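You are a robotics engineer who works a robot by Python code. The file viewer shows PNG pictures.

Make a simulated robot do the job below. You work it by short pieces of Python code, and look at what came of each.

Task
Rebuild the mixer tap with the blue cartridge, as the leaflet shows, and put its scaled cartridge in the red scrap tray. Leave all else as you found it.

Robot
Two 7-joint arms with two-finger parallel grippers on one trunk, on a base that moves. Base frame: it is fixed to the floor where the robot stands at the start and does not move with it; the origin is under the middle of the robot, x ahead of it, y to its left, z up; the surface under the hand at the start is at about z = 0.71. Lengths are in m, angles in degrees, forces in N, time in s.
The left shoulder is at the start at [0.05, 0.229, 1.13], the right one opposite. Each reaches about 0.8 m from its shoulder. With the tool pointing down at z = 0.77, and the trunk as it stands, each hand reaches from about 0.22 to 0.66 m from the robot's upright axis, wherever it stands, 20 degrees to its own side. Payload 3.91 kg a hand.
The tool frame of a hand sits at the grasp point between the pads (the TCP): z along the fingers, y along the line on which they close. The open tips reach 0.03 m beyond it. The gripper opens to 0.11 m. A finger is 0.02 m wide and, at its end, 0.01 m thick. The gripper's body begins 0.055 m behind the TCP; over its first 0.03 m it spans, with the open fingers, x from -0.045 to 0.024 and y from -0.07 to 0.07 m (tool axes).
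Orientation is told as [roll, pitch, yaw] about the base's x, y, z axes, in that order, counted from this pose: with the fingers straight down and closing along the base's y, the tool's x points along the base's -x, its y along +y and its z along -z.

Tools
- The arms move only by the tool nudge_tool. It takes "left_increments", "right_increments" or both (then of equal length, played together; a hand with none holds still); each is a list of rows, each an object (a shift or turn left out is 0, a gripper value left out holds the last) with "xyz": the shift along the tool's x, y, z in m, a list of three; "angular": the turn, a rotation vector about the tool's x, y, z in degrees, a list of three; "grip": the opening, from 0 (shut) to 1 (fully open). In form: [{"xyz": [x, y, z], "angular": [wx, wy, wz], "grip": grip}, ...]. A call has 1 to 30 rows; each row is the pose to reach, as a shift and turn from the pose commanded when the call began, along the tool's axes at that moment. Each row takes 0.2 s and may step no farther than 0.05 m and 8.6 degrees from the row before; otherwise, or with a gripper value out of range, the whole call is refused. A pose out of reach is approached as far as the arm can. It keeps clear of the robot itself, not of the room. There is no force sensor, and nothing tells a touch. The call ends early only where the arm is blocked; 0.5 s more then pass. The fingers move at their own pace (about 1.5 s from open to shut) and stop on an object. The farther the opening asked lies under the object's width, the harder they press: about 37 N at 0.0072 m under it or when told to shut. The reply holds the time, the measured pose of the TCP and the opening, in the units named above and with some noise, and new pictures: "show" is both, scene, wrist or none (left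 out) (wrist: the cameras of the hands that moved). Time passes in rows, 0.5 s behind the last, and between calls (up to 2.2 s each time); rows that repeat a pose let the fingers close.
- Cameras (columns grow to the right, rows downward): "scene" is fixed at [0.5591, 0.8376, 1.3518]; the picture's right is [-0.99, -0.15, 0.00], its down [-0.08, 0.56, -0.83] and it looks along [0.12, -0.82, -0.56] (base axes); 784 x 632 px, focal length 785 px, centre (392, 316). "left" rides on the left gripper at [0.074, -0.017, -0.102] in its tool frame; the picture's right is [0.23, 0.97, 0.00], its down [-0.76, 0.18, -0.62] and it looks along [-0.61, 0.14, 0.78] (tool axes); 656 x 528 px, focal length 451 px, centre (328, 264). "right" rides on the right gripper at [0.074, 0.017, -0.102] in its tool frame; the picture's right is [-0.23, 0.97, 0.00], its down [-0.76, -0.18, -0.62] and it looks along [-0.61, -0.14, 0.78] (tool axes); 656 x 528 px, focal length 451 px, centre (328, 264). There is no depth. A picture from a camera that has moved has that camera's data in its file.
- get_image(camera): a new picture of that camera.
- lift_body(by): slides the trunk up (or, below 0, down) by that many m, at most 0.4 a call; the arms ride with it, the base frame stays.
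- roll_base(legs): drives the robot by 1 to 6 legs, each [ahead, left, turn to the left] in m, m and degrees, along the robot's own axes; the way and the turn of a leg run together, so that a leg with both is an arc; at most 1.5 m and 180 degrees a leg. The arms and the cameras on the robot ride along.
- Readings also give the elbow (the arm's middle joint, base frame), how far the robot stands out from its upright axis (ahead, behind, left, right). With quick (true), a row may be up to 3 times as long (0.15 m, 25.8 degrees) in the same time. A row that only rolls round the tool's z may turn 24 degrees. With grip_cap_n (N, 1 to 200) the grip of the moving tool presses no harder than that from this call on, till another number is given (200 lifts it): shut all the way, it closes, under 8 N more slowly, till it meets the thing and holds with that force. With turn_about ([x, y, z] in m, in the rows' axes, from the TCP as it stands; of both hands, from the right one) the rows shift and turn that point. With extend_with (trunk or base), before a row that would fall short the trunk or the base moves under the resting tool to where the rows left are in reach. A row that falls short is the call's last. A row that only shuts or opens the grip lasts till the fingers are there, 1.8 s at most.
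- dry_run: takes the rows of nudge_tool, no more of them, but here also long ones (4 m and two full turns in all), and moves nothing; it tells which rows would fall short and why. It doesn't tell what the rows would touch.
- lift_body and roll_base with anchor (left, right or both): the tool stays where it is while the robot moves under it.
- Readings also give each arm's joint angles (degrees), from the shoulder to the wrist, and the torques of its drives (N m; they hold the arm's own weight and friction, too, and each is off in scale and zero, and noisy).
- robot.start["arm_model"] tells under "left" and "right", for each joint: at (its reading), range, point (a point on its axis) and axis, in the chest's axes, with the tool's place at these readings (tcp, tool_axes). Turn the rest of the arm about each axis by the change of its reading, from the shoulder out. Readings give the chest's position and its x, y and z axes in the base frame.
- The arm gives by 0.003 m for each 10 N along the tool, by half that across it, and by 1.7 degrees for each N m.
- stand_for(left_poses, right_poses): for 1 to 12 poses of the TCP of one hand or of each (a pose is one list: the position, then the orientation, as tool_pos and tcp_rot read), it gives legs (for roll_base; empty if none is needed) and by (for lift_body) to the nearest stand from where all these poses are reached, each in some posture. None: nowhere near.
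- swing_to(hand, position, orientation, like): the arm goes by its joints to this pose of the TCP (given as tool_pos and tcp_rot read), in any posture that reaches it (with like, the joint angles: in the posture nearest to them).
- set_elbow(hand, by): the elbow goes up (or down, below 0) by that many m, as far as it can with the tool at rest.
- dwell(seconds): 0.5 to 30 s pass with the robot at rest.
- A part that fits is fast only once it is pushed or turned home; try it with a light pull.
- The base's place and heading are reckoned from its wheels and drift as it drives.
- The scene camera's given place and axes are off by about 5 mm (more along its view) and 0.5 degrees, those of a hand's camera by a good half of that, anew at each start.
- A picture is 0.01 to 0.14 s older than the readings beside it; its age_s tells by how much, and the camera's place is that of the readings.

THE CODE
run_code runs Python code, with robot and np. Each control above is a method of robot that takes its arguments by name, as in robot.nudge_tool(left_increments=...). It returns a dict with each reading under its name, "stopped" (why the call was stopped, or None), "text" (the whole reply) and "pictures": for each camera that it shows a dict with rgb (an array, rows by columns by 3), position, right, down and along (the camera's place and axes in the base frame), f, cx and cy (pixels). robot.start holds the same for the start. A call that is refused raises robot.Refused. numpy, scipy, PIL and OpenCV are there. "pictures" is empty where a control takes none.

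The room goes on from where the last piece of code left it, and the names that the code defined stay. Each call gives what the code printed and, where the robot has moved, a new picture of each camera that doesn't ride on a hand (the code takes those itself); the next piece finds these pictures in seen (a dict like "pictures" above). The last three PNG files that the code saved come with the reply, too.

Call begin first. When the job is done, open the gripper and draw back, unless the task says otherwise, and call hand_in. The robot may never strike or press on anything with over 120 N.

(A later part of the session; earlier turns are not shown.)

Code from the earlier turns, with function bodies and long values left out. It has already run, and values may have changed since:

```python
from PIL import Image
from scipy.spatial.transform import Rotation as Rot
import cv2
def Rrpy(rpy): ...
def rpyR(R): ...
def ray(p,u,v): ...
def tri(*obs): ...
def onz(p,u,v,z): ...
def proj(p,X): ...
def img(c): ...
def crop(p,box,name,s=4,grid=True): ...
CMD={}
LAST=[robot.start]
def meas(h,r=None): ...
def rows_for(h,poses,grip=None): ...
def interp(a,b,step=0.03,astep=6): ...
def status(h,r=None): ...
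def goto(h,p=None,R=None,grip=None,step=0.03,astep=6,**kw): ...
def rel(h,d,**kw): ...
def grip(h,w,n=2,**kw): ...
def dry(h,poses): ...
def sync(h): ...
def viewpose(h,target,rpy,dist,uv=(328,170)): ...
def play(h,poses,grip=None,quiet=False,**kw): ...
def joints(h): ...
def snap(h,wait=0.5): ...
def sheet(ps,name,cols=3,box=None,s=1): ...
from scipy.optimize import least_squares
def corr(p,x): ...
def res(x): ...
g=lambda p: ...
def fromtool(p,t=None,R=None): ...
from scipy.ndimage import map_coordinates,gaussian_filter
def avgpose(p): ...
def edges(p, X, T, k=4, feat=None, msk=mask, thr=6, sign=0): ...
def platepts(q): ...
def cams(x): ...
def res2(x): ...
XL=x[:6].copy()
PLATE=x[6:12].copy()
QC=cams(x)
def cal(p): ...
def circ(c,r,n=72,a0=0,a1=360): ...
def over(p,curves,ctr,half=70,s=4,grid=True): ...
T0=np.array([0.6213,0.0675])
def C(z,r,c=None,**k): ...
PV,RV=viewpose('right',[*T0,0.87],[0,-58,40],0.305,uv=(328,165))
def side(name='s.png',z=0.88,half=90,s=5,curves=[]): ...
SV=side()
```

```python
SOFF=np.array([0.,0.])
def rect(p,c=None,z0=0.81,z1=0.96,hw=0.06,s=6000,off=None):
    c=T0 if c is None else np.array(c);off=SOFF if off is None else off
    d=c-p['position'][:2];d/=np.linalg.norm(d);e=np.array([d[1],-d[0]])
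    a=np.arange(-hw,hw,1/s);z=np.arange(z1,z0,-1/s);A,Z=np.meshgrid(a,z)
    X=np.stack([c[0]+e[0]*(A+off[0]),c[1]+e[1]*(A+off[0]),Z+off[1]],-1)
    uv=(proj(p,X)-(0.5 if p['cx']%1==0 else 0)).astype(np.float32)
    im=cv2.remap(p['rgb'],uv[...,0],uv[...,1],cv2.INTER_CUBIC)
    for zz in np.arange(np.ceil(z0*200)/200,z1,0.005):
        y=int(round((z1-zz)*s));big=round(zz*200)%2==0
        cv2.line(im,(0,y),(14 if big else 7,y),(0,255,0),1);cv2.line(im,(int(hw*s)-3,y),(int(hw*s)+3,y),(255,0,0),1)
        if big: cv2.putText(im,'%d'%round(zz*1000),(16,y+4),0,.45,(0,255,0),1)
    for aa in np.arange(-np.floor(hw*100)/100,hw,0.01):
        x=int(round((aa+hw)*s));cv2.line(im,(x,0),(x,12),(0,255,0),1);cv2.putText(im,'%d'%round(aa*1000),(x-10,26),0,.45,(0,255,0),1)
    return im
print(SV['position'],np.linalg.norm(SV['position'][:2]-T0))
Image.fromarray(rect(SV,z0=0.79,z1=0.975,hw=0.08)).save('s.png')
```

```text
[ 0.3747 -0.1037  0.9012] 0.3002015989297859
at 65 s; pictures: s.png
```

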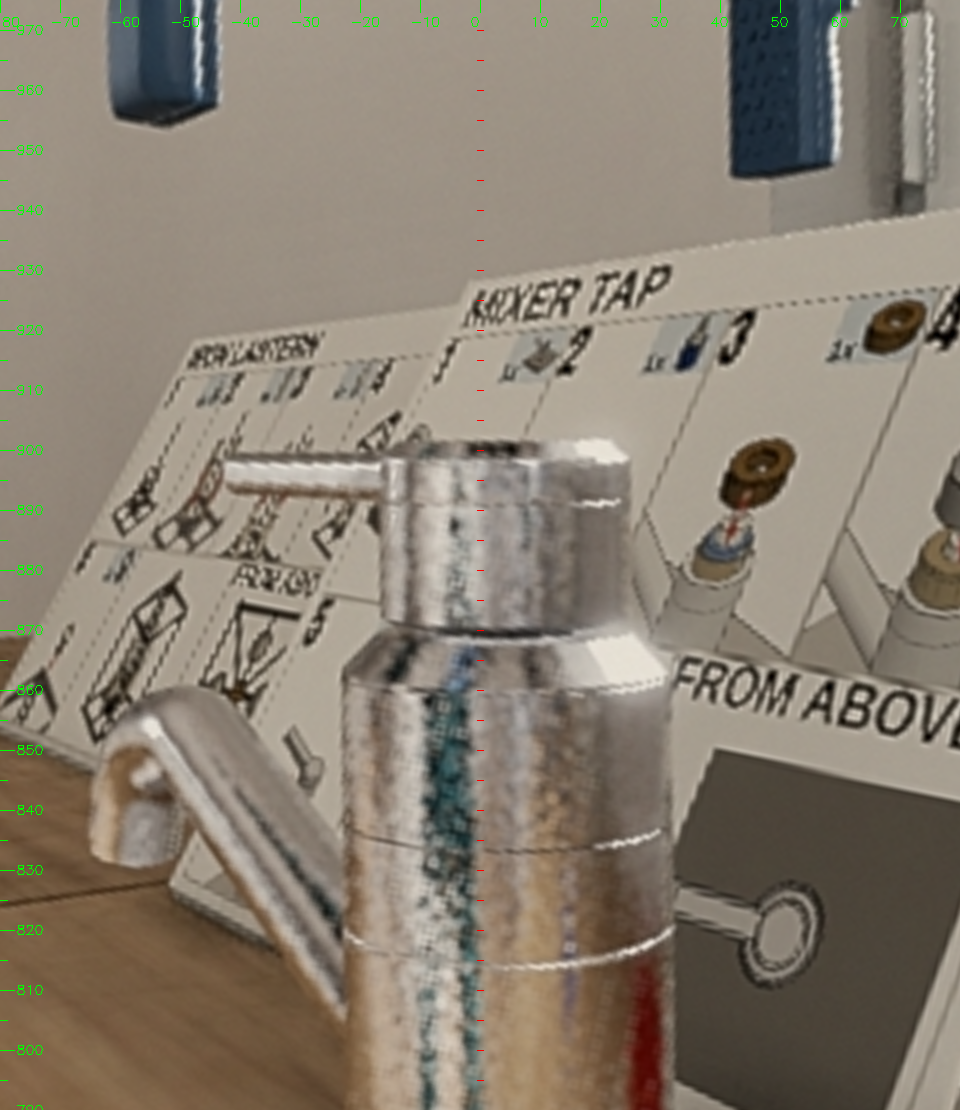

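```python
SOFF=np.array([0.0043,0.0])
TH=PLATE[3];EU=np.array([np.cos(TH),np.sin(TH),0]);EV=np.array([-np.sin(TH),np.cos(TH),0]);YAW=np.degrees(TH)+90
def uvz(u,v,z): return EU*u+EV*v+np.array([0,0,z])
print('tap uv',T0@EU[:2],T0@EV[:2],YAW)
def ortho(p,c,z,half=0.05,s=2000):
    a=np.arange(-half,half,1/s);A,B=np.meshgrid(a,a)
    X=np.array([c[0],c[1],z])-A[...,None]*EV-B[...,None]*EU
    uv=proj(p,X).astype(np.float32)
    return cv2.remap(p['rgb'],uv[...,0],uv[...,1],cv2.INTER_CUBIC)
def hp(im):
    g=im.astype(np.float32).mean(2);g=gaussian_filter(g,1)-gaussian_filter(g,6);g=g[10:-10,10:-10];return (g-g.mean())/g.std()
for (i,j,c) in [(6,7,uvz(0.39,0.36,0)),(7,4,uvz(0.39,0.33,0)),(8,2,uvz(0.47,0.53,0)),(8,7,uvz(0.47,0.53,0)),(12,13,uvz(0.62,0.11,0))]:
    zs=np.arange(0.70,0.735,0.001);sc=[(hp(ortho(QC[i],c,z,0.035))*hp(ortho(QC[j],c,z,0.035))).mean() for z in zs]
    print(i,j,zs[np.argmax(sc)],max(sc))
Image.fromarray(np.hstack([ortho(QC[k],T0+0.05*EV[:2],0.902,0.08,4000) for k in (0,2,4)])).save('a.png')
for n_,(u,v) in dict(a=(148,207),b=(305,241),c=(286,328),d=(143,299)).items():
    X=onz(QC[0],u,v,0.745);print(n_,X,X@EU,X@EV)
print(tri((QC[0],286,326),(QC[12],289,312),(QC[13],328,293)))
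```

```text
tap uv 0.5431002174653233 0.3092120531109976 66.54561679885755
6 7 0.71 0.8774581
7 4 0.711 0.87918663
8 2 0.712 0.967083
8 7 0.712 0.96114373
12 13 0.704 0.1985336
a [ 0.7101 -0.1163  0.745 ] 0.6977052288724116 0.17588280693315453
b [0.7715 0.0064 0.745 ] 0.7051970766954704 0.31295291202542874
c [ 0.877  -0.0394  0.745 ] 0.8202322519706117 0.31287303082971313
d [ 0.8081 -0.1687  0.745 ] 0.8085009575431128 0.16694122019029986
(array([ 0.8623, -0.0341,  0.7583]), [0.0011, 0.003, 0.0035])
at 65 s; pictures: a.png
```

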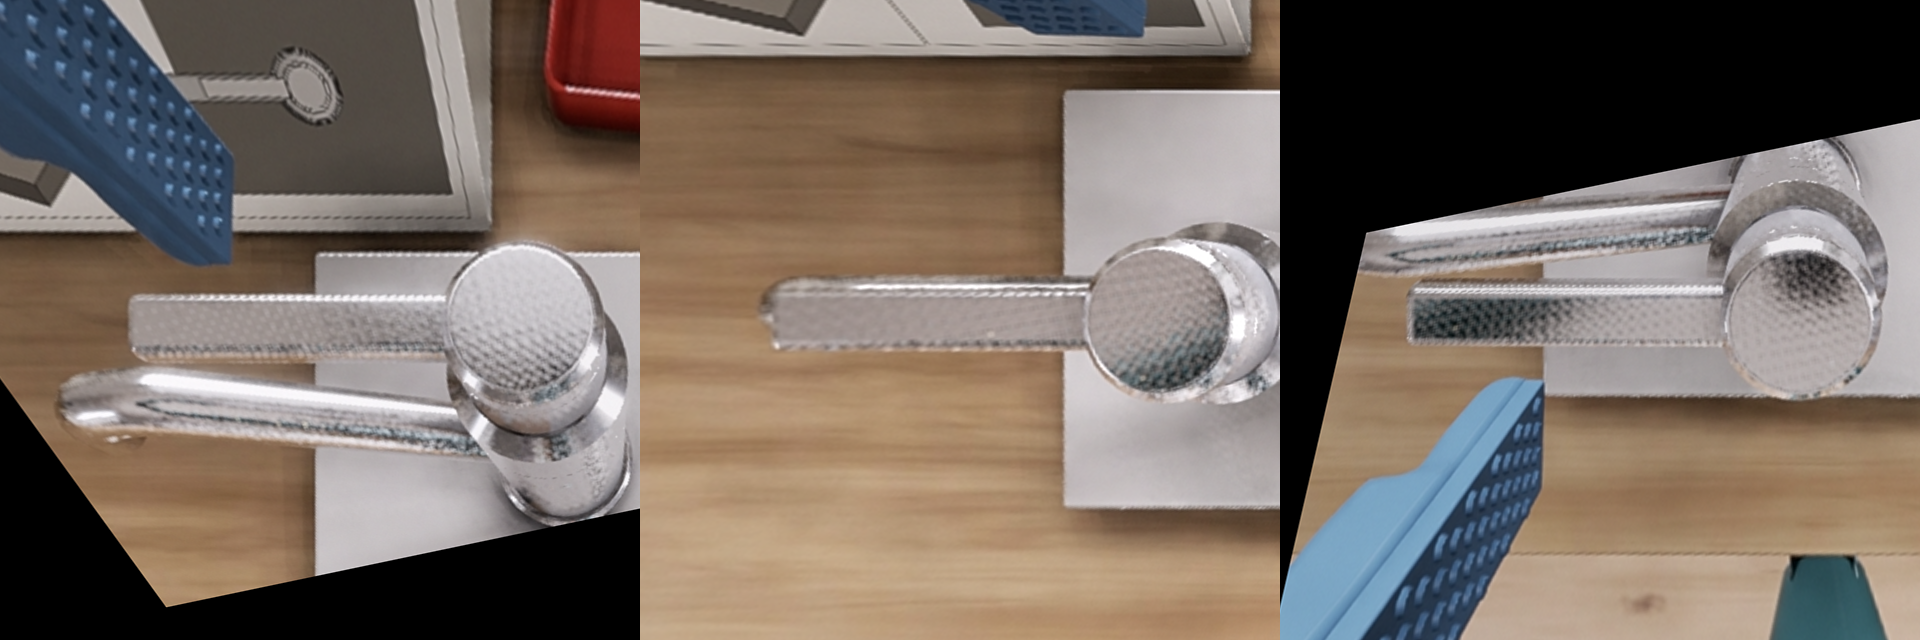

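```python
_q=corr(fromtool({'t':np.zeros(3),'R':np.eye(3)}),XL)
CC=_q['position'];RCC=np.stack([_q['right'],_q['down'],_q['along']],1)   # calibrated camera in the tool frame
def toolof(q):
    R=np.stack([q['right'],q['down'],q['along']],1)@RCC.T;return q['position']-R@CC,R
def fmask(w):
    m=np.full((528,656),255,np.uint8)
    cv2.fillPoly(m,[np.array([[0,310],[656,408],[656,528],[0,528]])],0)
    for sg in(-1,1):
        P_=np.array([[x,sg*(w/2+y),z] for x in(-.014,.014) for y,z in((-.002,.033),(.014,.033),(.028,-.01),(.028,-.055),(-.002,-.055))])
        d=(P_-CC)@RCC;uv=d[:,:2]/d[:,2:]*451.4+[327.5,263.5]
        cv2.fillConvexPoly(m,cv2.convexHull(uv.astype(np.int32)),0)
    return m
def loc(p,verbose=True):
    q=cal(p);X,T=platepts(PLATE);x=np.zeros(6);m=fmask(p['w'])
    rob=lambda r,c:np.sign(r)*c*np.sqrt(np.log1p((r/c)**2))
    for k in(4,2.5):
        E=edges(corr(q,x),X,T,k,feat=lambda im:im[...,2],thr=10,msk=m)
        if len(E)<5: break
        f=lambda x:np.sum((proj(corr(q,x),X[E[:,0].astype(int)])-E[:,1:3])*E[:,3:5],1)
        x=least_squares(lambda x:np.r_[rob(f(x),.5)/.4,x[:3]/.0004,x[3:]/.001],x,x_scale=.001).x
    q2=corr(q,x);t,R=toolof(q2)
    if verbose: print('loc',t,np.round(rpyR(R),2),'rel tap uv mm',np.round([(t[:2]-T0)@EU[:2]*1000,(t[:2]-T0)@EV[:2]*1000],2),'n',len(E),'res',np.round(np.median(abs(f(x))),2) if len(E)>=5 else None,'corr',np.round(x[:3]*1000,1),np.round(np.degrees(x[3:]),2))
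    q2['tt']=t;q2['RR']=R
    return q2
def both(name='s.png',z0=0.81,z1=0.96,hw=0.06,wait=0.5):
    l=snap('left',wait);s_=img('right');s_['h']='right'
    a=rect(s_,z0=z0,z1=z1,hw=hw);b=crop(l,(178,60,478,360),None,3);b=cv2.resize(b,(a.shape[0],a.shape[0]))
    Image.fromarray(np.hstack([a,b])).save(name);both.s=s_
    return loc(l)
goto('left',[*T0,0.945],[0,0,YAW],grip=0.07/0.11,step=0.015);q=loc(snap('left'))
goto('left',[*T0,0.907],step=0.01);q=both();joints('left')
```

```text
left t 66.1 pos [0.6212 0.0688 0.9444] rot [-0.2, 0.1, 66.3] w 0.07 err mm [-0.1  1.3 -0.6] deg [-0.2 -0.1 -0.2] stop None
loc [0.6203 0.0682 0.9447] [-0.14 -0.08 66.43] rel tap uv mm [-1.22  0.21] n 36 res 0.08 corr [-0.1 -0.5 -0. ] [ 0.07 -0.01 -0.  ]
left t 67.7 pos [0.622  0.0672 0.9057] rot [0.0, -0.1, 66.4] w 0.07 err mm [ 0.7 -0.3 -1.3] deg [ 0.1 -0.  -0.1] stop None
loc [0.6214 0.0679 0.9065] [-0.08 -0.07 66.4 ] rel tap uv mm [-0.02  0.39] n 25 res 0.13 corr [-0.1 -0.1  0.4] [-0.   -0.01 -0.  ]
left [87.4, 43.6, -92.6, 105.9, -93.1, 86.3, -26.3] tq [13.4, -0.69, 5.44, 0.14, 0.19, 0.22, 0.03] elbow [0.5892, 0.3649, 1.1161]
at 68 s; pictures: scene, s.png
```

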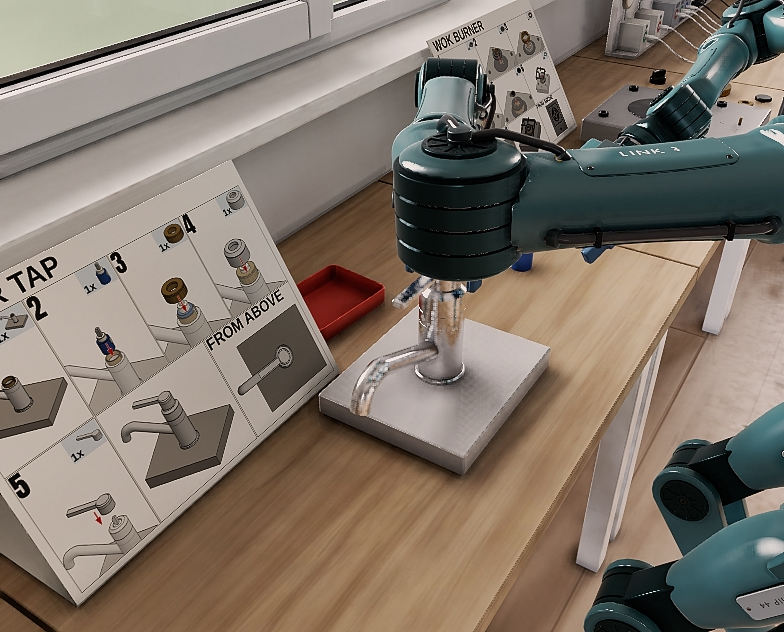

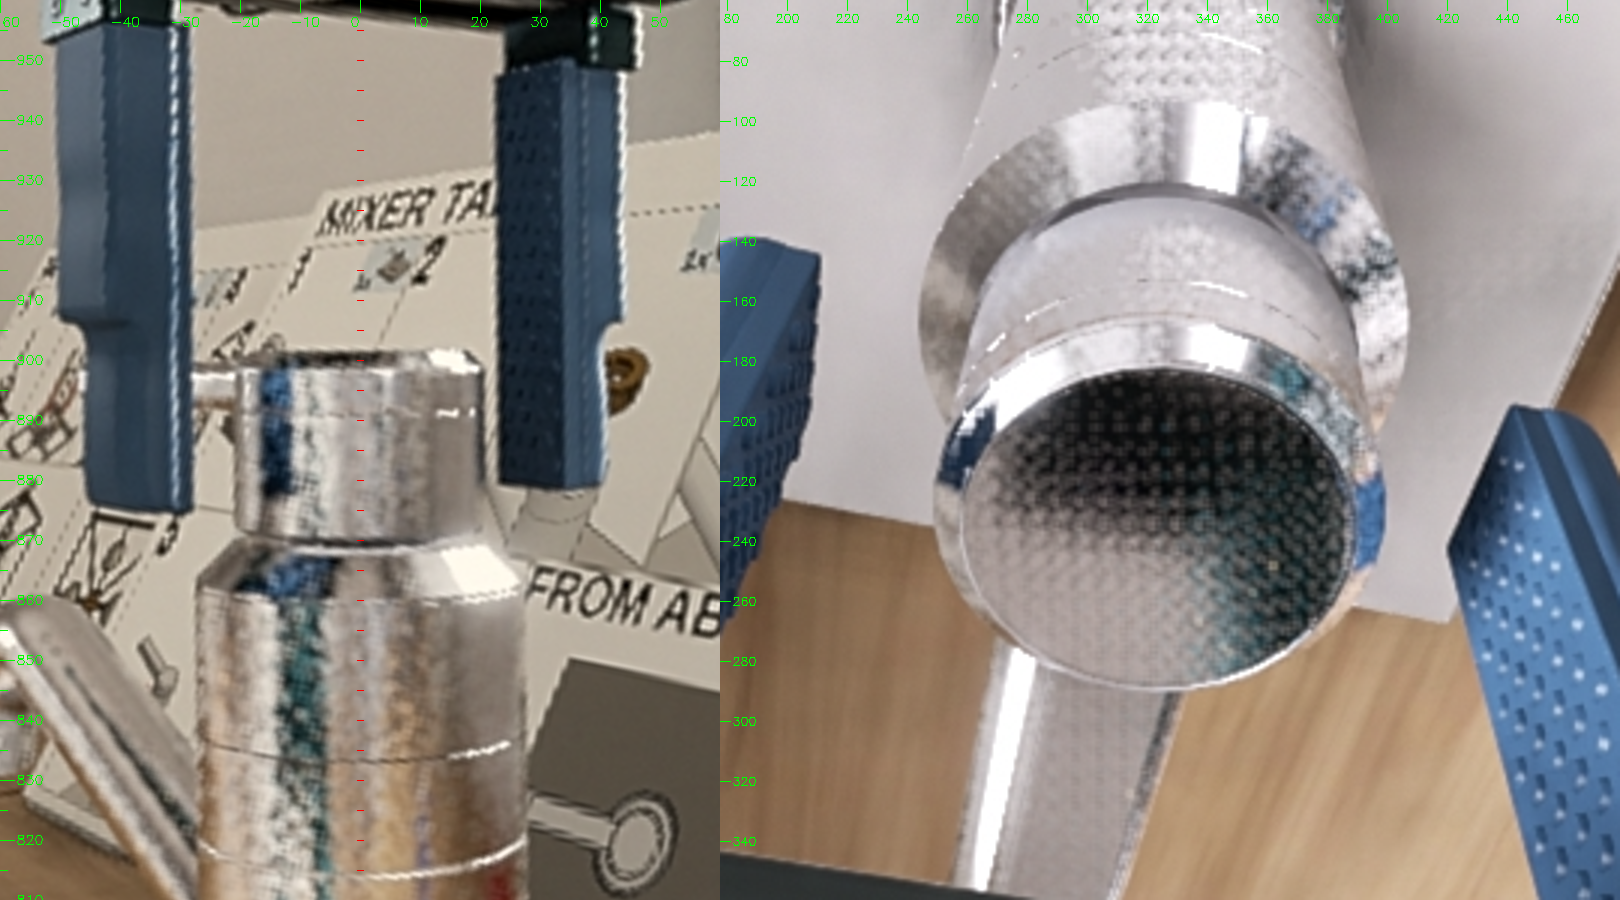

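```python
def fk(h,r=None):
    r=r or LAST[0];m=robot.start['arm_model'][h];q=np.radians(np.array(r[h+'_joint angles'])-m['at'])
    R=np.eye(3);t=np.zeros(3);ax=[];pt=[]
    for i in range(7):
        a=R@np.array(m['axis'][i]);a/=np.linalg.norm(a);p=R@np.array(m['point'][i])+t;ax.append(a);pt.append(p)
        D=Rot.from_rotvec(a*q[i]).as_matrix();R=D@R;t=D@(t-p)+p
    tcp=R@np.array(m['tcp'])+t;Cx=np.array(r['chest axes']).T
    J=np.array([np.r_[Cx@np.cross(a,tcp-p),Cx@a] for a,p in zip(ax,pt)])
    return Cx@tcp+r['chest position'],J
def tq(h,n=4):
    T=[]
    for i in range(n):
        LAST[0]=robot.dwell(seconds=0.5);T.append(LAST[0][h+'_joint torques'])
    return np.mean(T,0)
def wrench(h,t0,t1=None):
    t1=np.array(LAST[0][h+'_joint torques']) if t1 is None else t1
    J=fk(h)[1];W=1/np.array([.4,.4,.2,.2,.05,.05,.03])
    return np.linalg.lstsq(J*W[:,None],(t1-t0)*W,rcond=None)[0]   # what the hand exerts
print(fk('left')[0])
grip('left',0.0,n=3);q=both('a.png');LEV0=q;t0=tq('left')
for k in range(4):
    rel('left',[0,0,0.002],quiet=True);t1=tq('left',2);status('left');print('F',np.round(wrench('left',t0,t1),1))
q=both()
```

```text
[0.6217 0.0688 0.9077]
left t 69.3 pos [0.6215 0.0673 0.906 ] rot [0.0, 0.0, 66.4] w 0.0413 err mm [ 0.2 -0.2 -1. ] deg [ 0.   0.  -0.1] stop None
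loc [0.6212 0.0678 0.9065] [-0.02  0.   66.39] rel tap uv mm [-0.26  0.24] n 21 res 0.12 corr [-0.1 -0.3  0.3] [ 0.02 -0.01 -0.01]
left t 73.2 pos [0.6215 0.0673 0.906 ] rot [0.0, 0.0, 66.4] w 0.0413 err mm [ 0.2 -0.2 -3. ] deg [ 0.   0.  -0.1] stop None
F [ 1.4 -0.9  5.2  0.3  0.2 -0. ]
left t 74.9 pos [0.6216 0.0685 0.91  ] rot [0.0, 0.0, 66.3] w 0.0413 err mm [ 0.3  1.  -1. ] deg [ 0.   0.  -0.2] stop None
F [ 0.8  0.   0.6 -0.   0.   0. ]
left t 76.3 pos [0.6227 0.0695 0.9114] rot [0.0, 0.0, 66.4] w 0.0413 err mm [ 1.4  2.  -1.6] deg [ 0.   0.  -0.1] stop None
F [ 0.3  0.6  1.  -0.1  0.  -0. ]
left t 77.9 pos [0.6221 0.0692 0.9155] rot [0.0, 0.0, 66.4] w 0.0413 err mm [0.8 1.7 0.5] deg [ 0.   0.  -0.1] stop None
F [ 0.7 -0.5  0.6  0.1  0.1 -0. ]
loc [0.6222 0.0693 0.9141] [-0.01  0.02 66.41] rel tap uv mm [0.09 1.97] n 23 res 0.1 corr [-0.7 -0.6  0.4] [ 0.04 -0.06 -0.04]
at 78 s; pictures: scene, a.png, s.png
```

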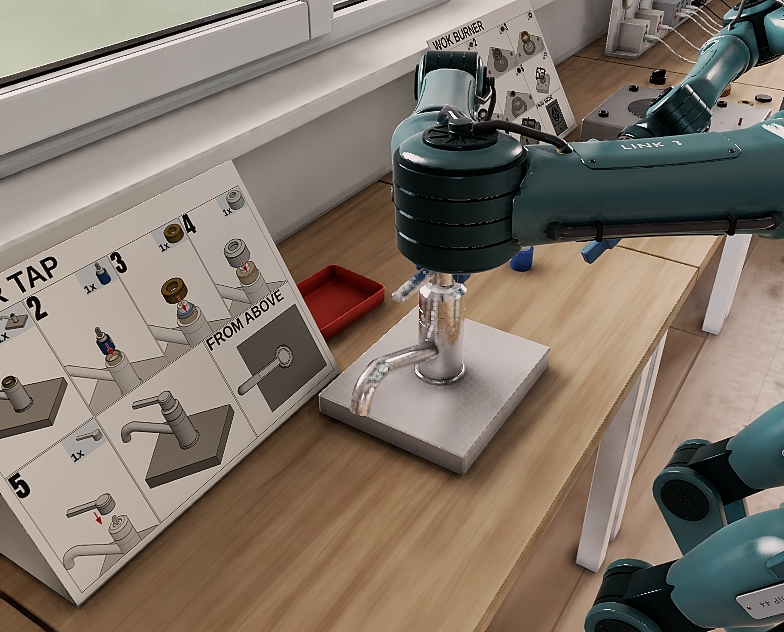

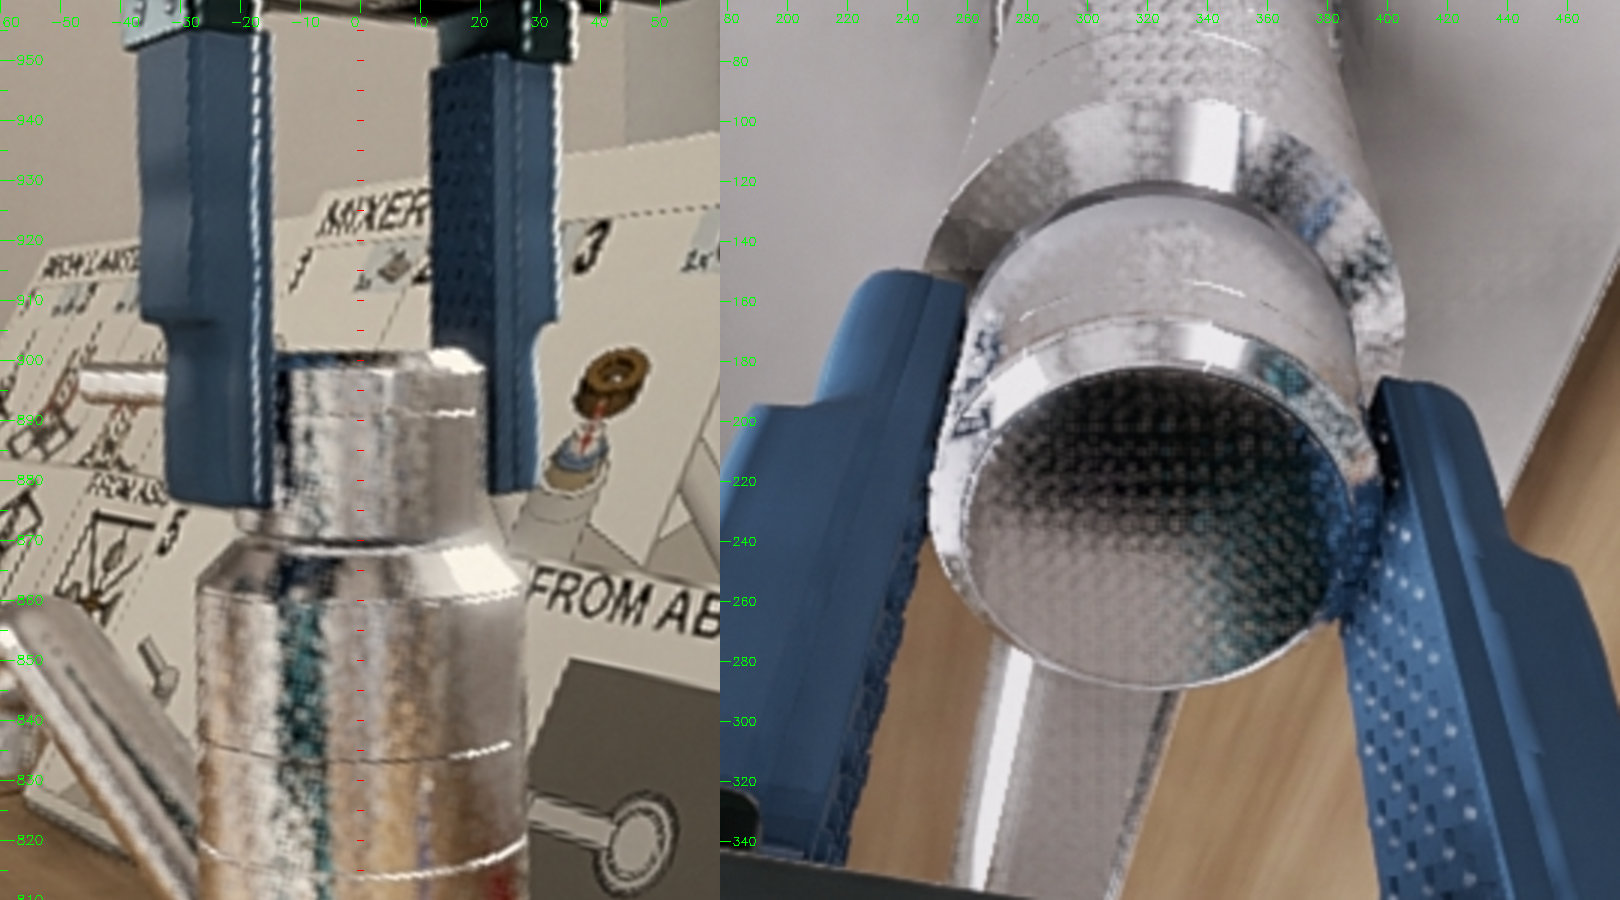

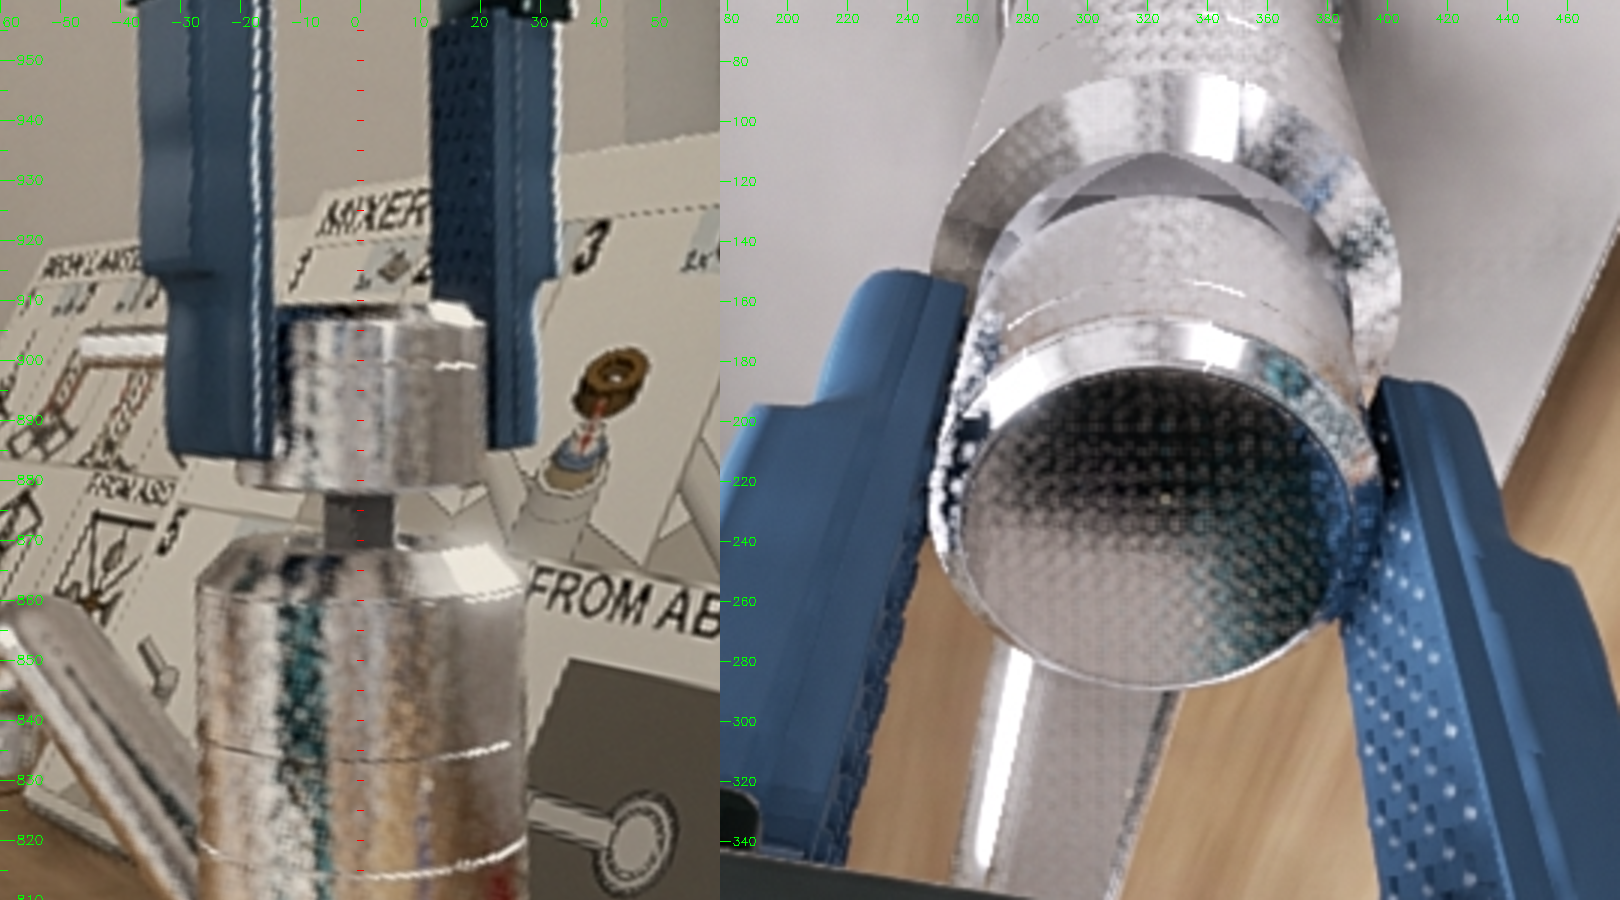

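```python
goto('left',[*T0,0.935],step=0.004);print(np.round(wrench('left',t0),1))
goto('left',[*T0,0.955],step=0.01);q=both(z0=0.82,z1=0.97)
```

```text
left t 79.8 pos [0.6216 0.0677 0.9347] rot [0.0, 0.0, 66.4] w 0.0413 err mm [ 0.3  0.2 -0.3] deg [ 0.   0.  -0.1] stop None
[ 0.4  0.5  1.2 -0.1  0.2 -0. ]
left t 80.6 pos [0.6218 0.0686 0.9557] rot [0.0, 0.0, 66.4] w 0.0413 err mm [0.5 1.1 0.7] deg [ 0.   0.  -0.1] stop None
loc [0.6214 0.0684 0.9548] [-0.07 -0.01 66.4 ] rel tap uv mm [-0.27  0.83] n 23 res 0.15 corr [-0.2 -0.4  0.6] [ 0.01 -0.02 -0.02]
at 81 s; pictures: scene, s.png
```

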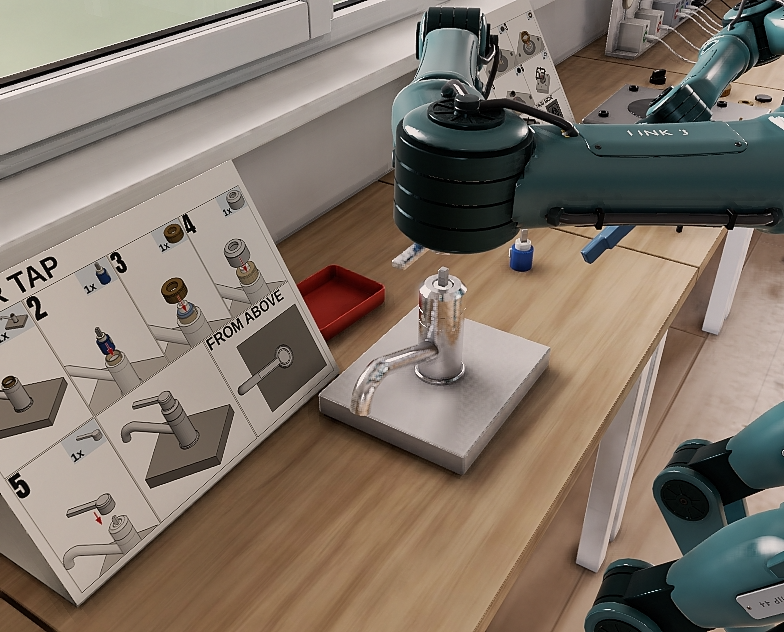

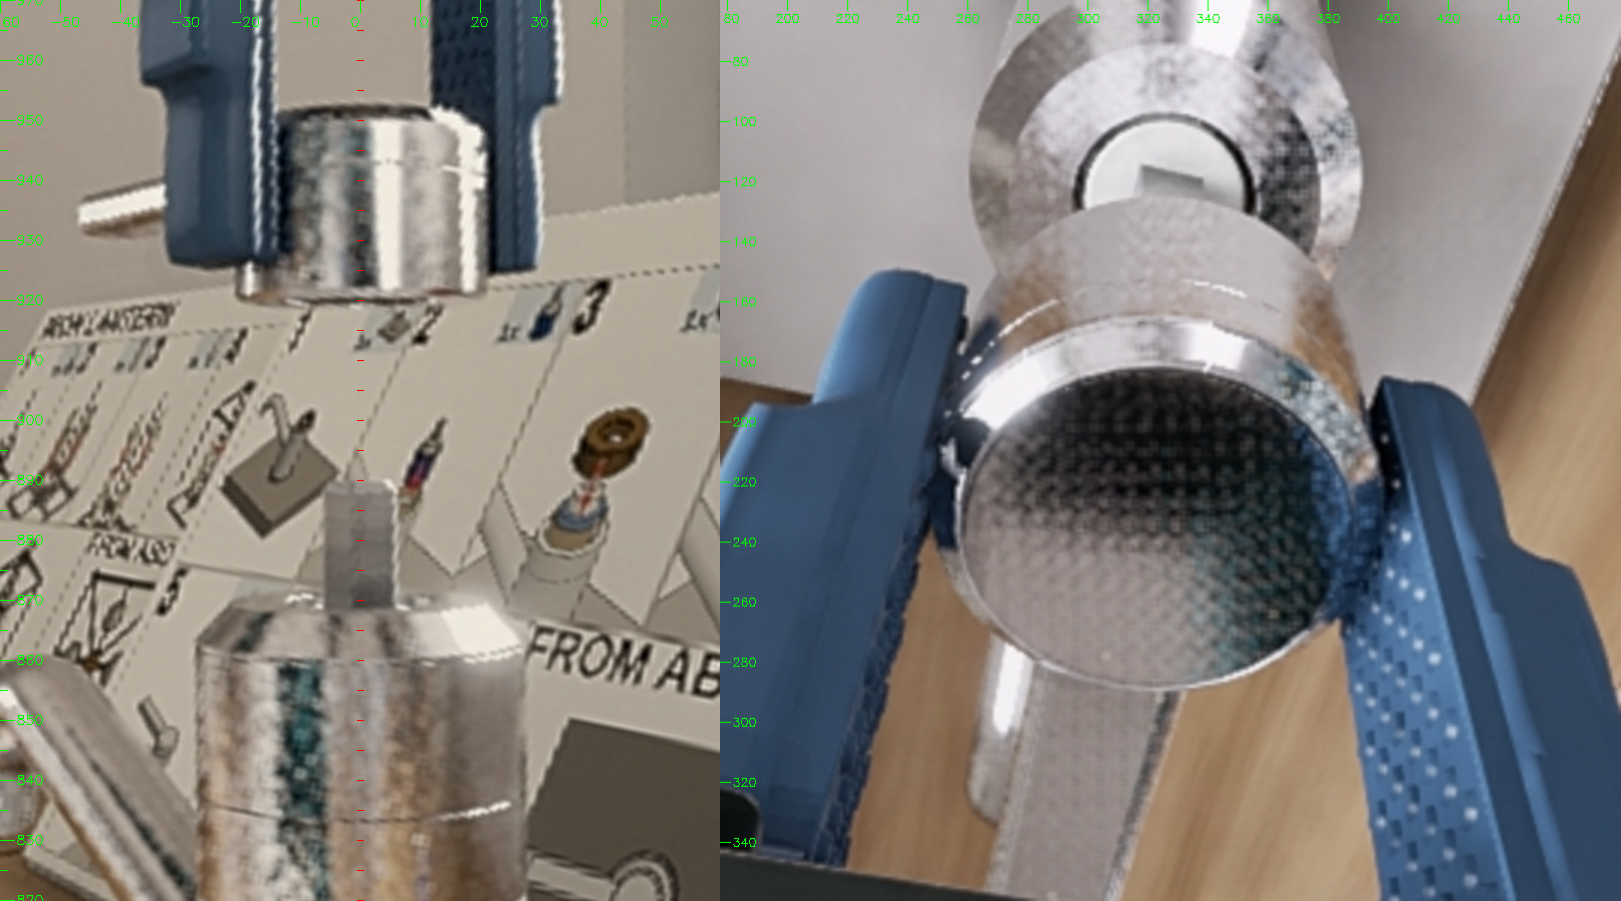

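```python
LEVREF=q
def guarded(h,zmin,dz=0.001,fmax=4,verbose=True,n=2):
    t0=tq(h,3)
    while CMD[h][0][2]-dz>=zmin-1e-6:
        rel(h,[0,0,-dz],quiet=True);F=wrench(h,t0,tq(h,n))
        if verbose: print('cmd z %.4f'%CMD[h][0][2],'meas',meas(h)[0],'F',np.round(F[:3],1),np.round(F[3:],2))
        if -F[2]>fmax: return True
    return False
PL=uvz(0.45,0.63,0.7455);PC=uvz(0.45,0.555,0);PN=uvz(0.45,0.485,0)
dry('left',[(uvz(0.45,0.63,0.95),[0,0,YAW]),(PL,[0,0,YAW])])
goto('left',uvz(0.45,0.63,0.95));goto('left',uvz(0.45,0.63,0.80));joints('left')
p=snap('left');Image.fromarray(p['rgb']).save('a.png')
```

```text
every row is in reach
left t 84.0 pos [0.6641 0.4003 0.9495] rot [0.0, 0.2, 66.2] w 0.0413 err mm [ 0.5  1.5 -0.5] deg [-0.2  0.1 -0.3] stop None
left t 85.4 pos [0.664  0.3991 0.8003] rot [-0.1, 0.1, 66.3] w 0.0413 err mm [0.4 0.3 0.3] deg [-0.1 -0.1 -0.2] stop None
left [71.6, 88.4, -97.4, 101.4, -96.0, 64.8, -74.4] tq [6.79, 2.4, 5.32, 0.01, 0.11, 0.24, 0.07] elbow [0.4426, 0.5548, 1.1192]
at 86 s; pictures: scene, a.png
```

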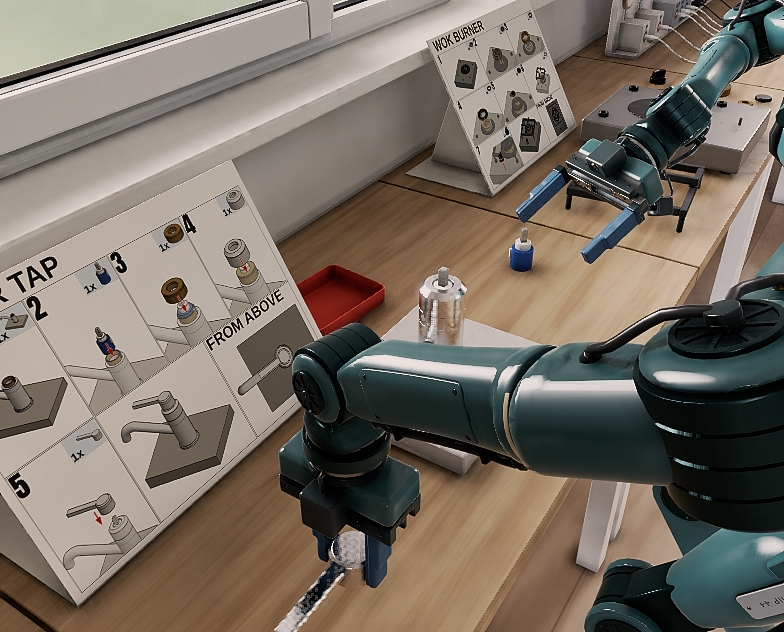

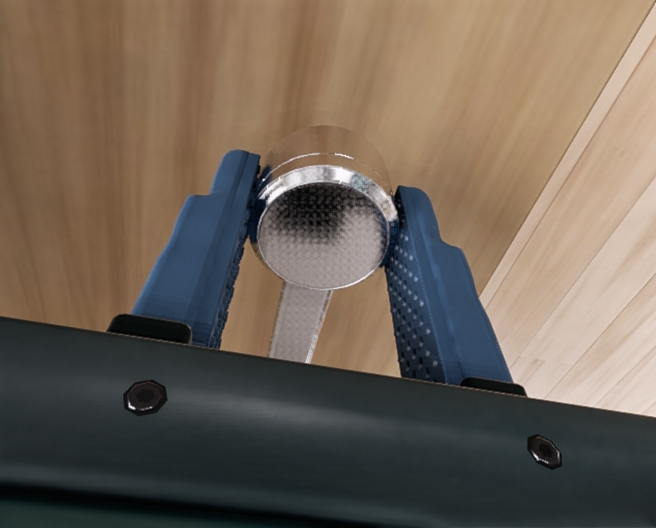

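```python
goto('left',uvz(0.45,0.63,0.751),step=0.012)
print(guarded('left',0.740,fmax=3))
```

```text
left t 87.2 pos [0.6642 0.4018 0.7521] rot [0.1, 0.1, 66.3] w 0.0413 err mm [0.6 3.  1.1] deg [-0.1  0.1 -0.2] stop None
cmd z 0.7500 meas [0.6637 0.4009 0.7502] F [ 0.3 -0.  -0.2] [0.01 0.03 0.01]
cmd z 0.7490 meas [0.6641 0.4008 0.7495] F [ 0.  -0.1 -0.2] [-0. -0. -0.]
cmd z 0.7480 meas [0.6639 0.3996 0.749 ] F [ 0.9 -0.5 -0.8] [0.11 0.15 0.01]
cmd z 0.7470 meas [0.6633 0.3997 0.7476] F [ 0.1  0.2 -0.3] [-0.02 -0.    0.02]
cmd z 0.7460 meas [0.6634 0.3993 0.7466] F [ 0.9  0.  -0.9] [-0.02  0.18  0.01]
cmd z 0.7450 meas [0.6637 0.4002 0.7462] F [ 0.4  0.1 -0.7] [-0.02  0.07 -0.  ]
cmd z 0.7440 meas [0.6642 0.3995 0.7451] F [ 0.4 -0.4 -1.6] [0.07 0.07 0.01]
cmd z 0.7430 meas [0.6642 0.3995 0.7451] F [ 0.2 -0.2 -3.7] [-0.04 -0.08  0.02]
True
at 101 s; pictures: scene
```

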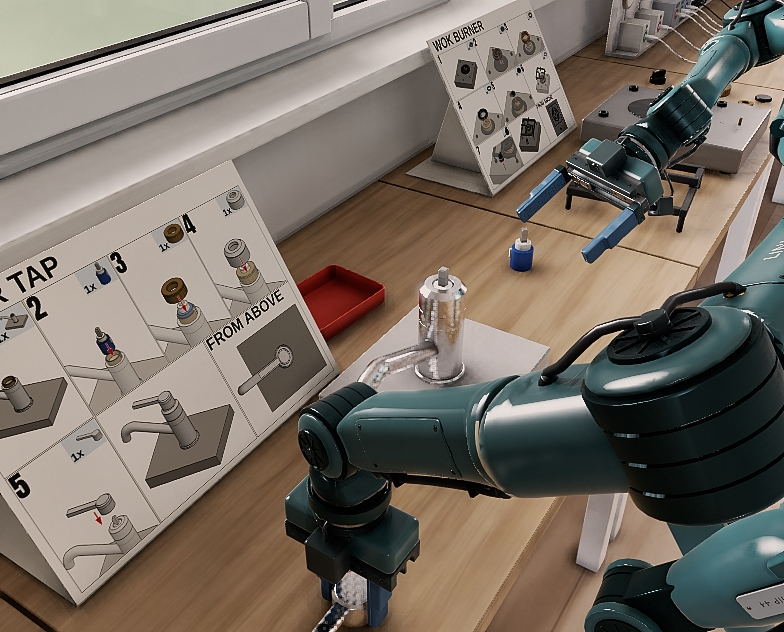

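```python
rel('left',[0,0,0.0007]);PL=CMD['left'][0].copy()
a=snap('left')
for w in (0.042,0.046,0.052): grip('left',w,n=2,quiet=True)
grip('left',0.07);b=snap('left');LEVPARK=b
rel('left',[0,0,0.06],step=0.015);c=snap('left')
sheet([a,b,c],'a.png',box=(178,60,478,360),s=2)
goto('left',uvz(0.45,0.60,0.95),grip=0.08/0.11)
```

```text
left t 101.3 pos [0.6643 0.3996 0.7452] rot [0.0, 0.0, 66.3] w 0.0413 err mm [0.7 0.8 1.5] deg [ 0.   0.  -0.2] stop None
left t 104.8 pos [0.665  0.3988 0.7452] rot [-0.2, -0.1, 66.3] w 0.0695 err mm [ 1.4 -0.   1.5] deg [ 0.  -0.2 -0.2] stop None
left t 106.5 pos [0.6619 0.398  0.8057] rot [-0.2, -0.1, 66.3] w 0.0695 err mm [-1.7 -0.8  2. ] deg [ 0.  -0.2 -0.2] stop None
left t 108.5 pos [0.6501 0.3729 0.9515] rot [-0.1, 0.1, 66.4] w 0.0793 err mm [-1.5  1.6  1.5] deg [-0.1 -0.1 -0.1] stop None
at 108 s; pictures: scene, a.png
```

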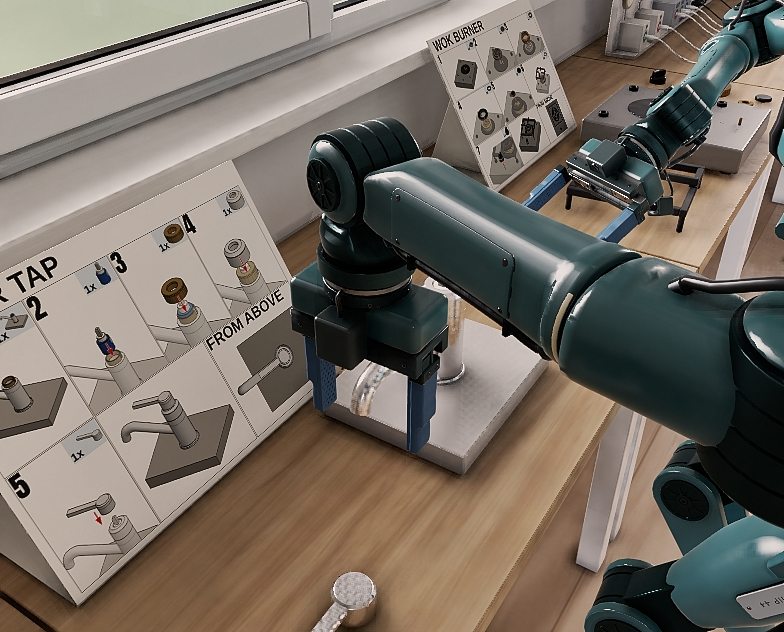

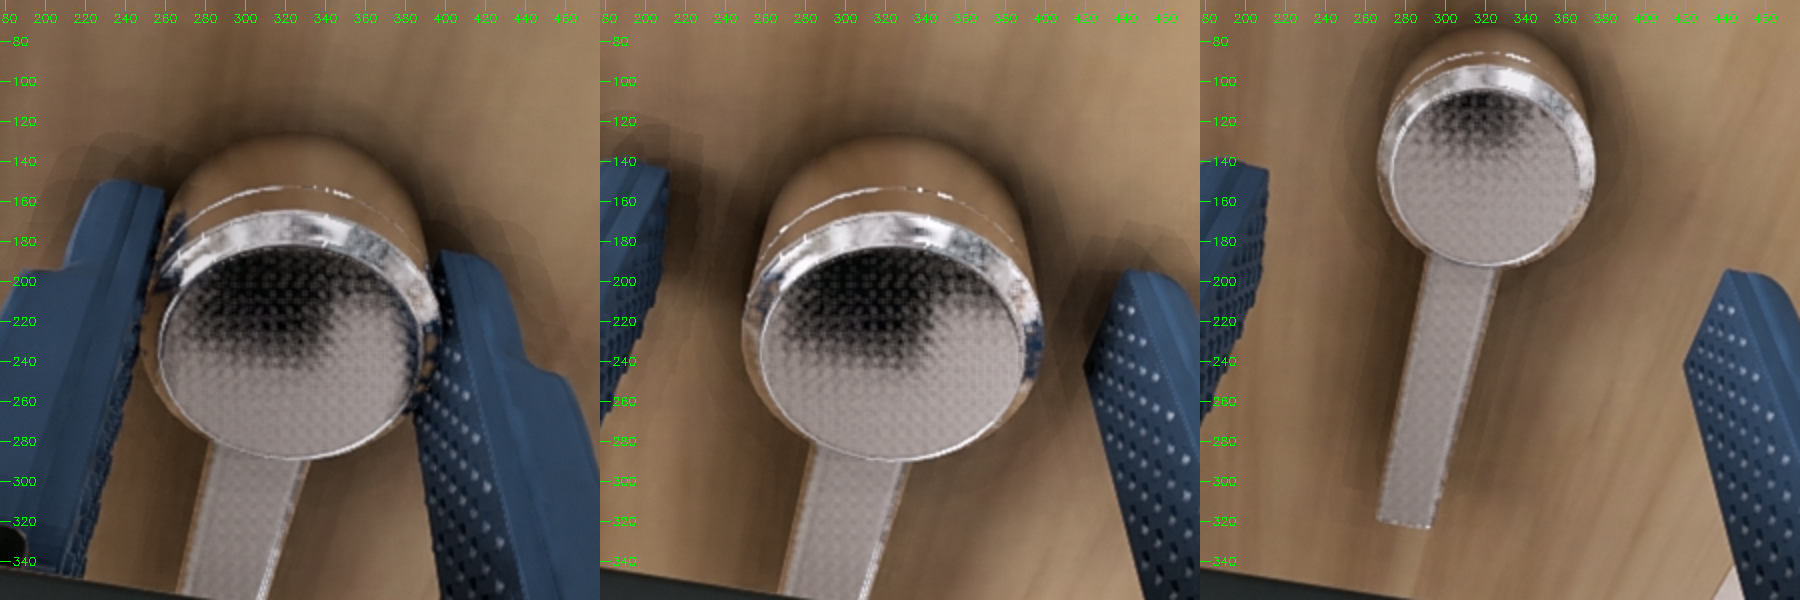

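```python
def center(tgt=None,tol=0.0004,it=3):
    tgt=T0 if tgt is None else np.array(tgt)
    for i in range(it):
        q=loc(snap('left'));e=tgt-q['tt'][:2]
        if np.linalg.norm(e)<tol or np.linalg.norm(e)>0.005: break
        rel('left',[*e,0],quiet=True)
    return q
goto('left',[*T0,0.95],[0,0,YAW]);q=loc(snap('left'));CAPTOP=q
goto('left',[*T0,0.91],step=0.015);goto('left',[*T0,0.873],step=0.01);center()
q=both(z0=0.80,z1=0.95)
```

```text
left t 111.2 pos [0.6204 0.0696 0.9479] rot [0.0, 0.0, 66.4] w 0.0793 err mm [-0.9  2.1 -2.1] deg [ 0.   0.  -0.1] stop None
loc [0.6206 0.0693 0.9483] [-0.1   0.05 66.39] rel tap uv mm [-1.33  1.43] n 41 res 0.09 corr [-0.4 -0.1 -0.1] [ 0.   -0.02 -0.04]
left t 112.6 pos [0.619  0.0681 0.9094] rot [-0.2, 0.0, 66.3] w 0.0793 err mm [-2.3  0.6 -0.6] deg [-0.1 -0.2 -0.2] stop None
left t 113.9 pos [0.6204 0.0669 0.8727] rot [-0.1, 0.0, 66.4] w 0.0793 err mm [-0.9 -0.6 -0.3] deg [-0.  -0.1 -0.1] stop None
loc [0.6203 0.0681 0.8731] [-0.05 -0.08 66.34] rel tap uv mm [-1.16  0.2 ] n 24 res 0.12 corr [0.1 0.5 0.7] [-0.07  0.01 -0.  ]
loc [0.6216 0.0678 0.8731] [-0.1   0.03 66.32] rel tap uv mm [0.18 0.38] n 26 res 0.11 corr [ 0.3 -0.1 -0.1] [0.02 0.02 0.01]
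loc [0.6219 0.0678 0.873 ] [ 0.02  0.03 66.38] rel tap uv mm [0.44 0.47] n 26 res 0.13 corr [ 0.  -0.2  0. ] [ 0.03 -0.   -0.02]
loc [0.621  0.0672 0.873 ] [ 0.01  0.03 66.41] rel tap uv mm [-0.21 -0.36] n 22 res 0.14 corr [-0.  -0.2  0.2] [ 0.02  0.   -0.03]
at 117 s; pictures: scene, s.png
```

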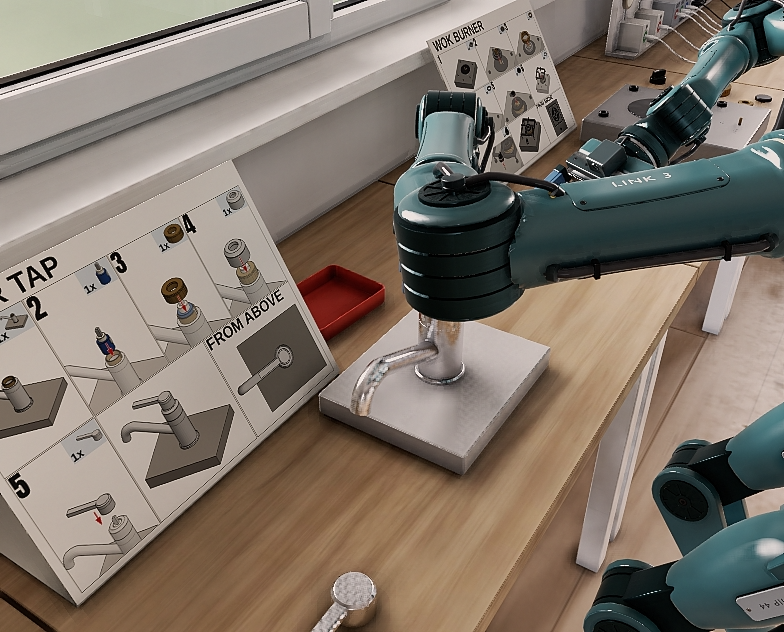

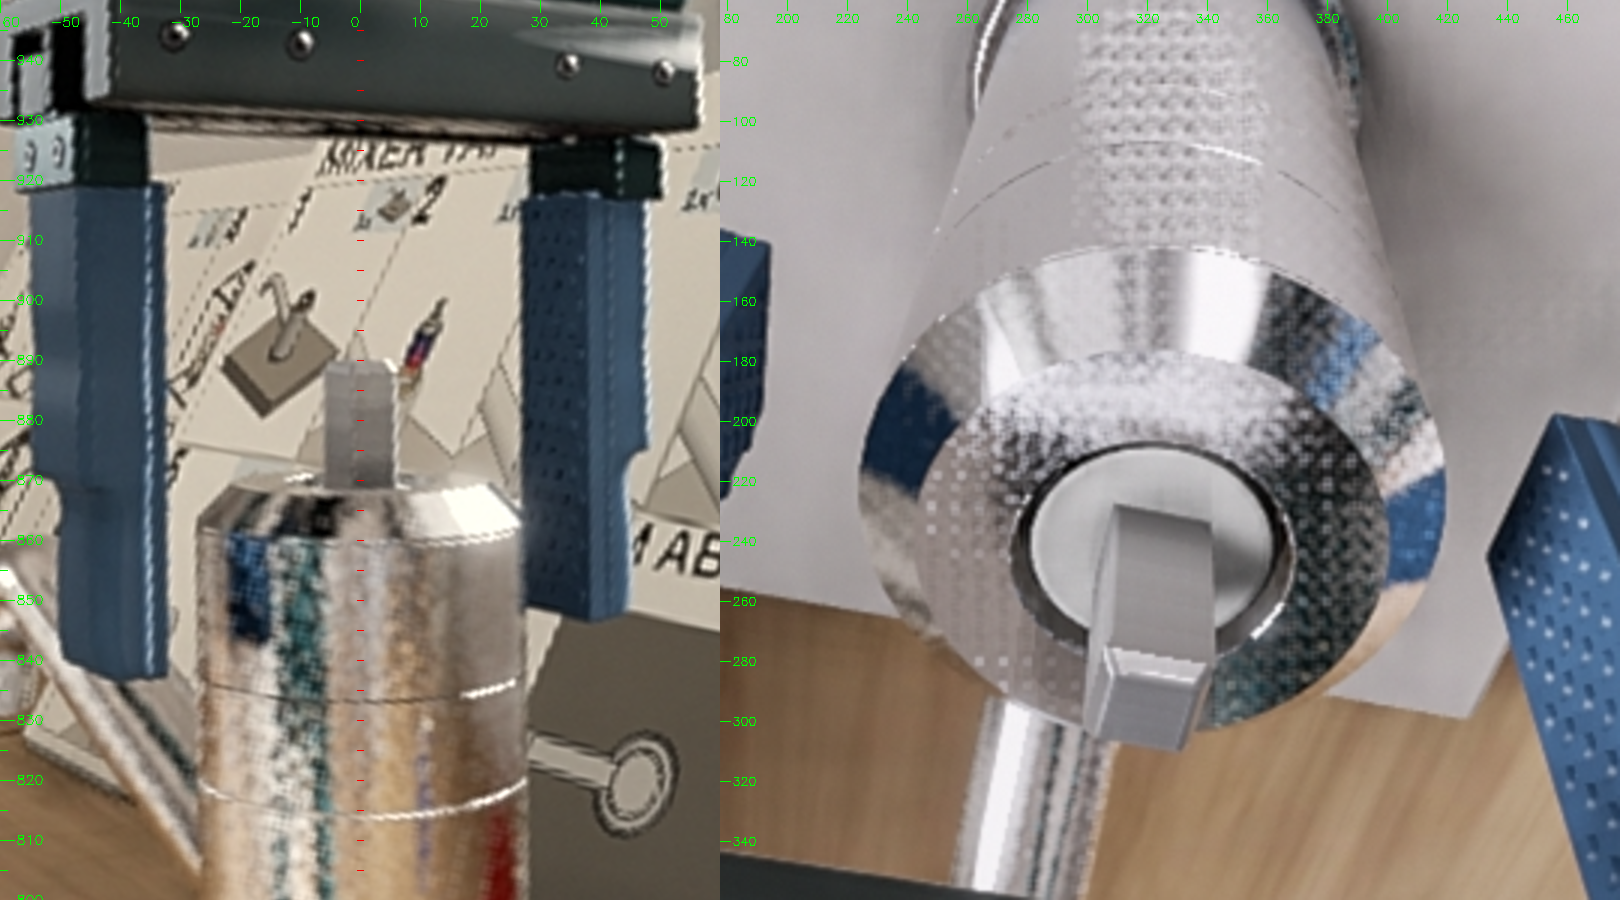

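```python
STEMREF=q
grip('left',0.0,n=3);q=both('a.png',z0=0.80,z1=0.95);CAP0=q;t0=tq('left')
def pull(t0,n,dz=0.0015,fmax=15):
    for k in range(n):
        rel('left',[0,0,dz],quiet=True);F=wrench('left',t0,tq('left',2));print('cmd z %.4f'%CMD['left'][0][2],meas('left')[0],LAST[0]['left_width'],'F',np.round(F[:3],1),np.round(F[3:],2))
        if F[2]>fmax: return False
    return True
pull(t0,6)
q=both(z0=0.80,z1=0.95)
```

```text
left t 118.3 pos [0.6205 0.0674 0.8736] rot [0.1, 0.0, 66.4] w 0.0538 err mm [-0.9  1.1  0.6] deg [ 0.   0.1 -0.1] stop None
loc [0.6211 0.0674 0.873 ] [ 0.02  0.02 66.39] rel tap uv mm [-0.11 -0.19] n 21 res 0.16 corr [-0.1 -0.2  0.2] [ 0.01 -0.   -0.01]
cmd z 0.8745 [0.6205 0.0674 0.8736] 0.0538 F [ 0.2 -0.1  2.6] [ 0.08 -0.03  0.01]
cmd z 0.8760 [0.6217 0.0662 0.8761] 0.0538 F [ 0.4 -1.1 -0.1] [0.21 0.08 0.01]
cmd z 0.8775 [0.6215 0.0676 0.8782] 0.0538 F [1.3 1.1 0.6] [-0.17 -0.12  0.01]
cmd z 0.8790 [0.6215 0.0663 0.8798] 0.0538 F [ 0.5 -0.6  0.3] [ 0.13  0.02 -0.01]
cmd z 0.8805 [0.6206 0.0669 0.8798] 0.0538 F [0.5 0.1 0.2] [-0.03  0.11  0.01]
cmd z 0.8820 [0.6221 0.0677 0.8822] 0.0538 F [ 1.  -1.6  0.6] [0.03 0.04 0.  ]
loc [0.6216 0.0678 0.8817] [-0.03 -0.2  66.37] rel tap uv mm [0.17 0.42] n 19 res 0.14 corr [-0.1  0.   0.7] [-0.03 -0.01  0.  ]
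at 130 s; pictures: scene, a.png, s.png
```

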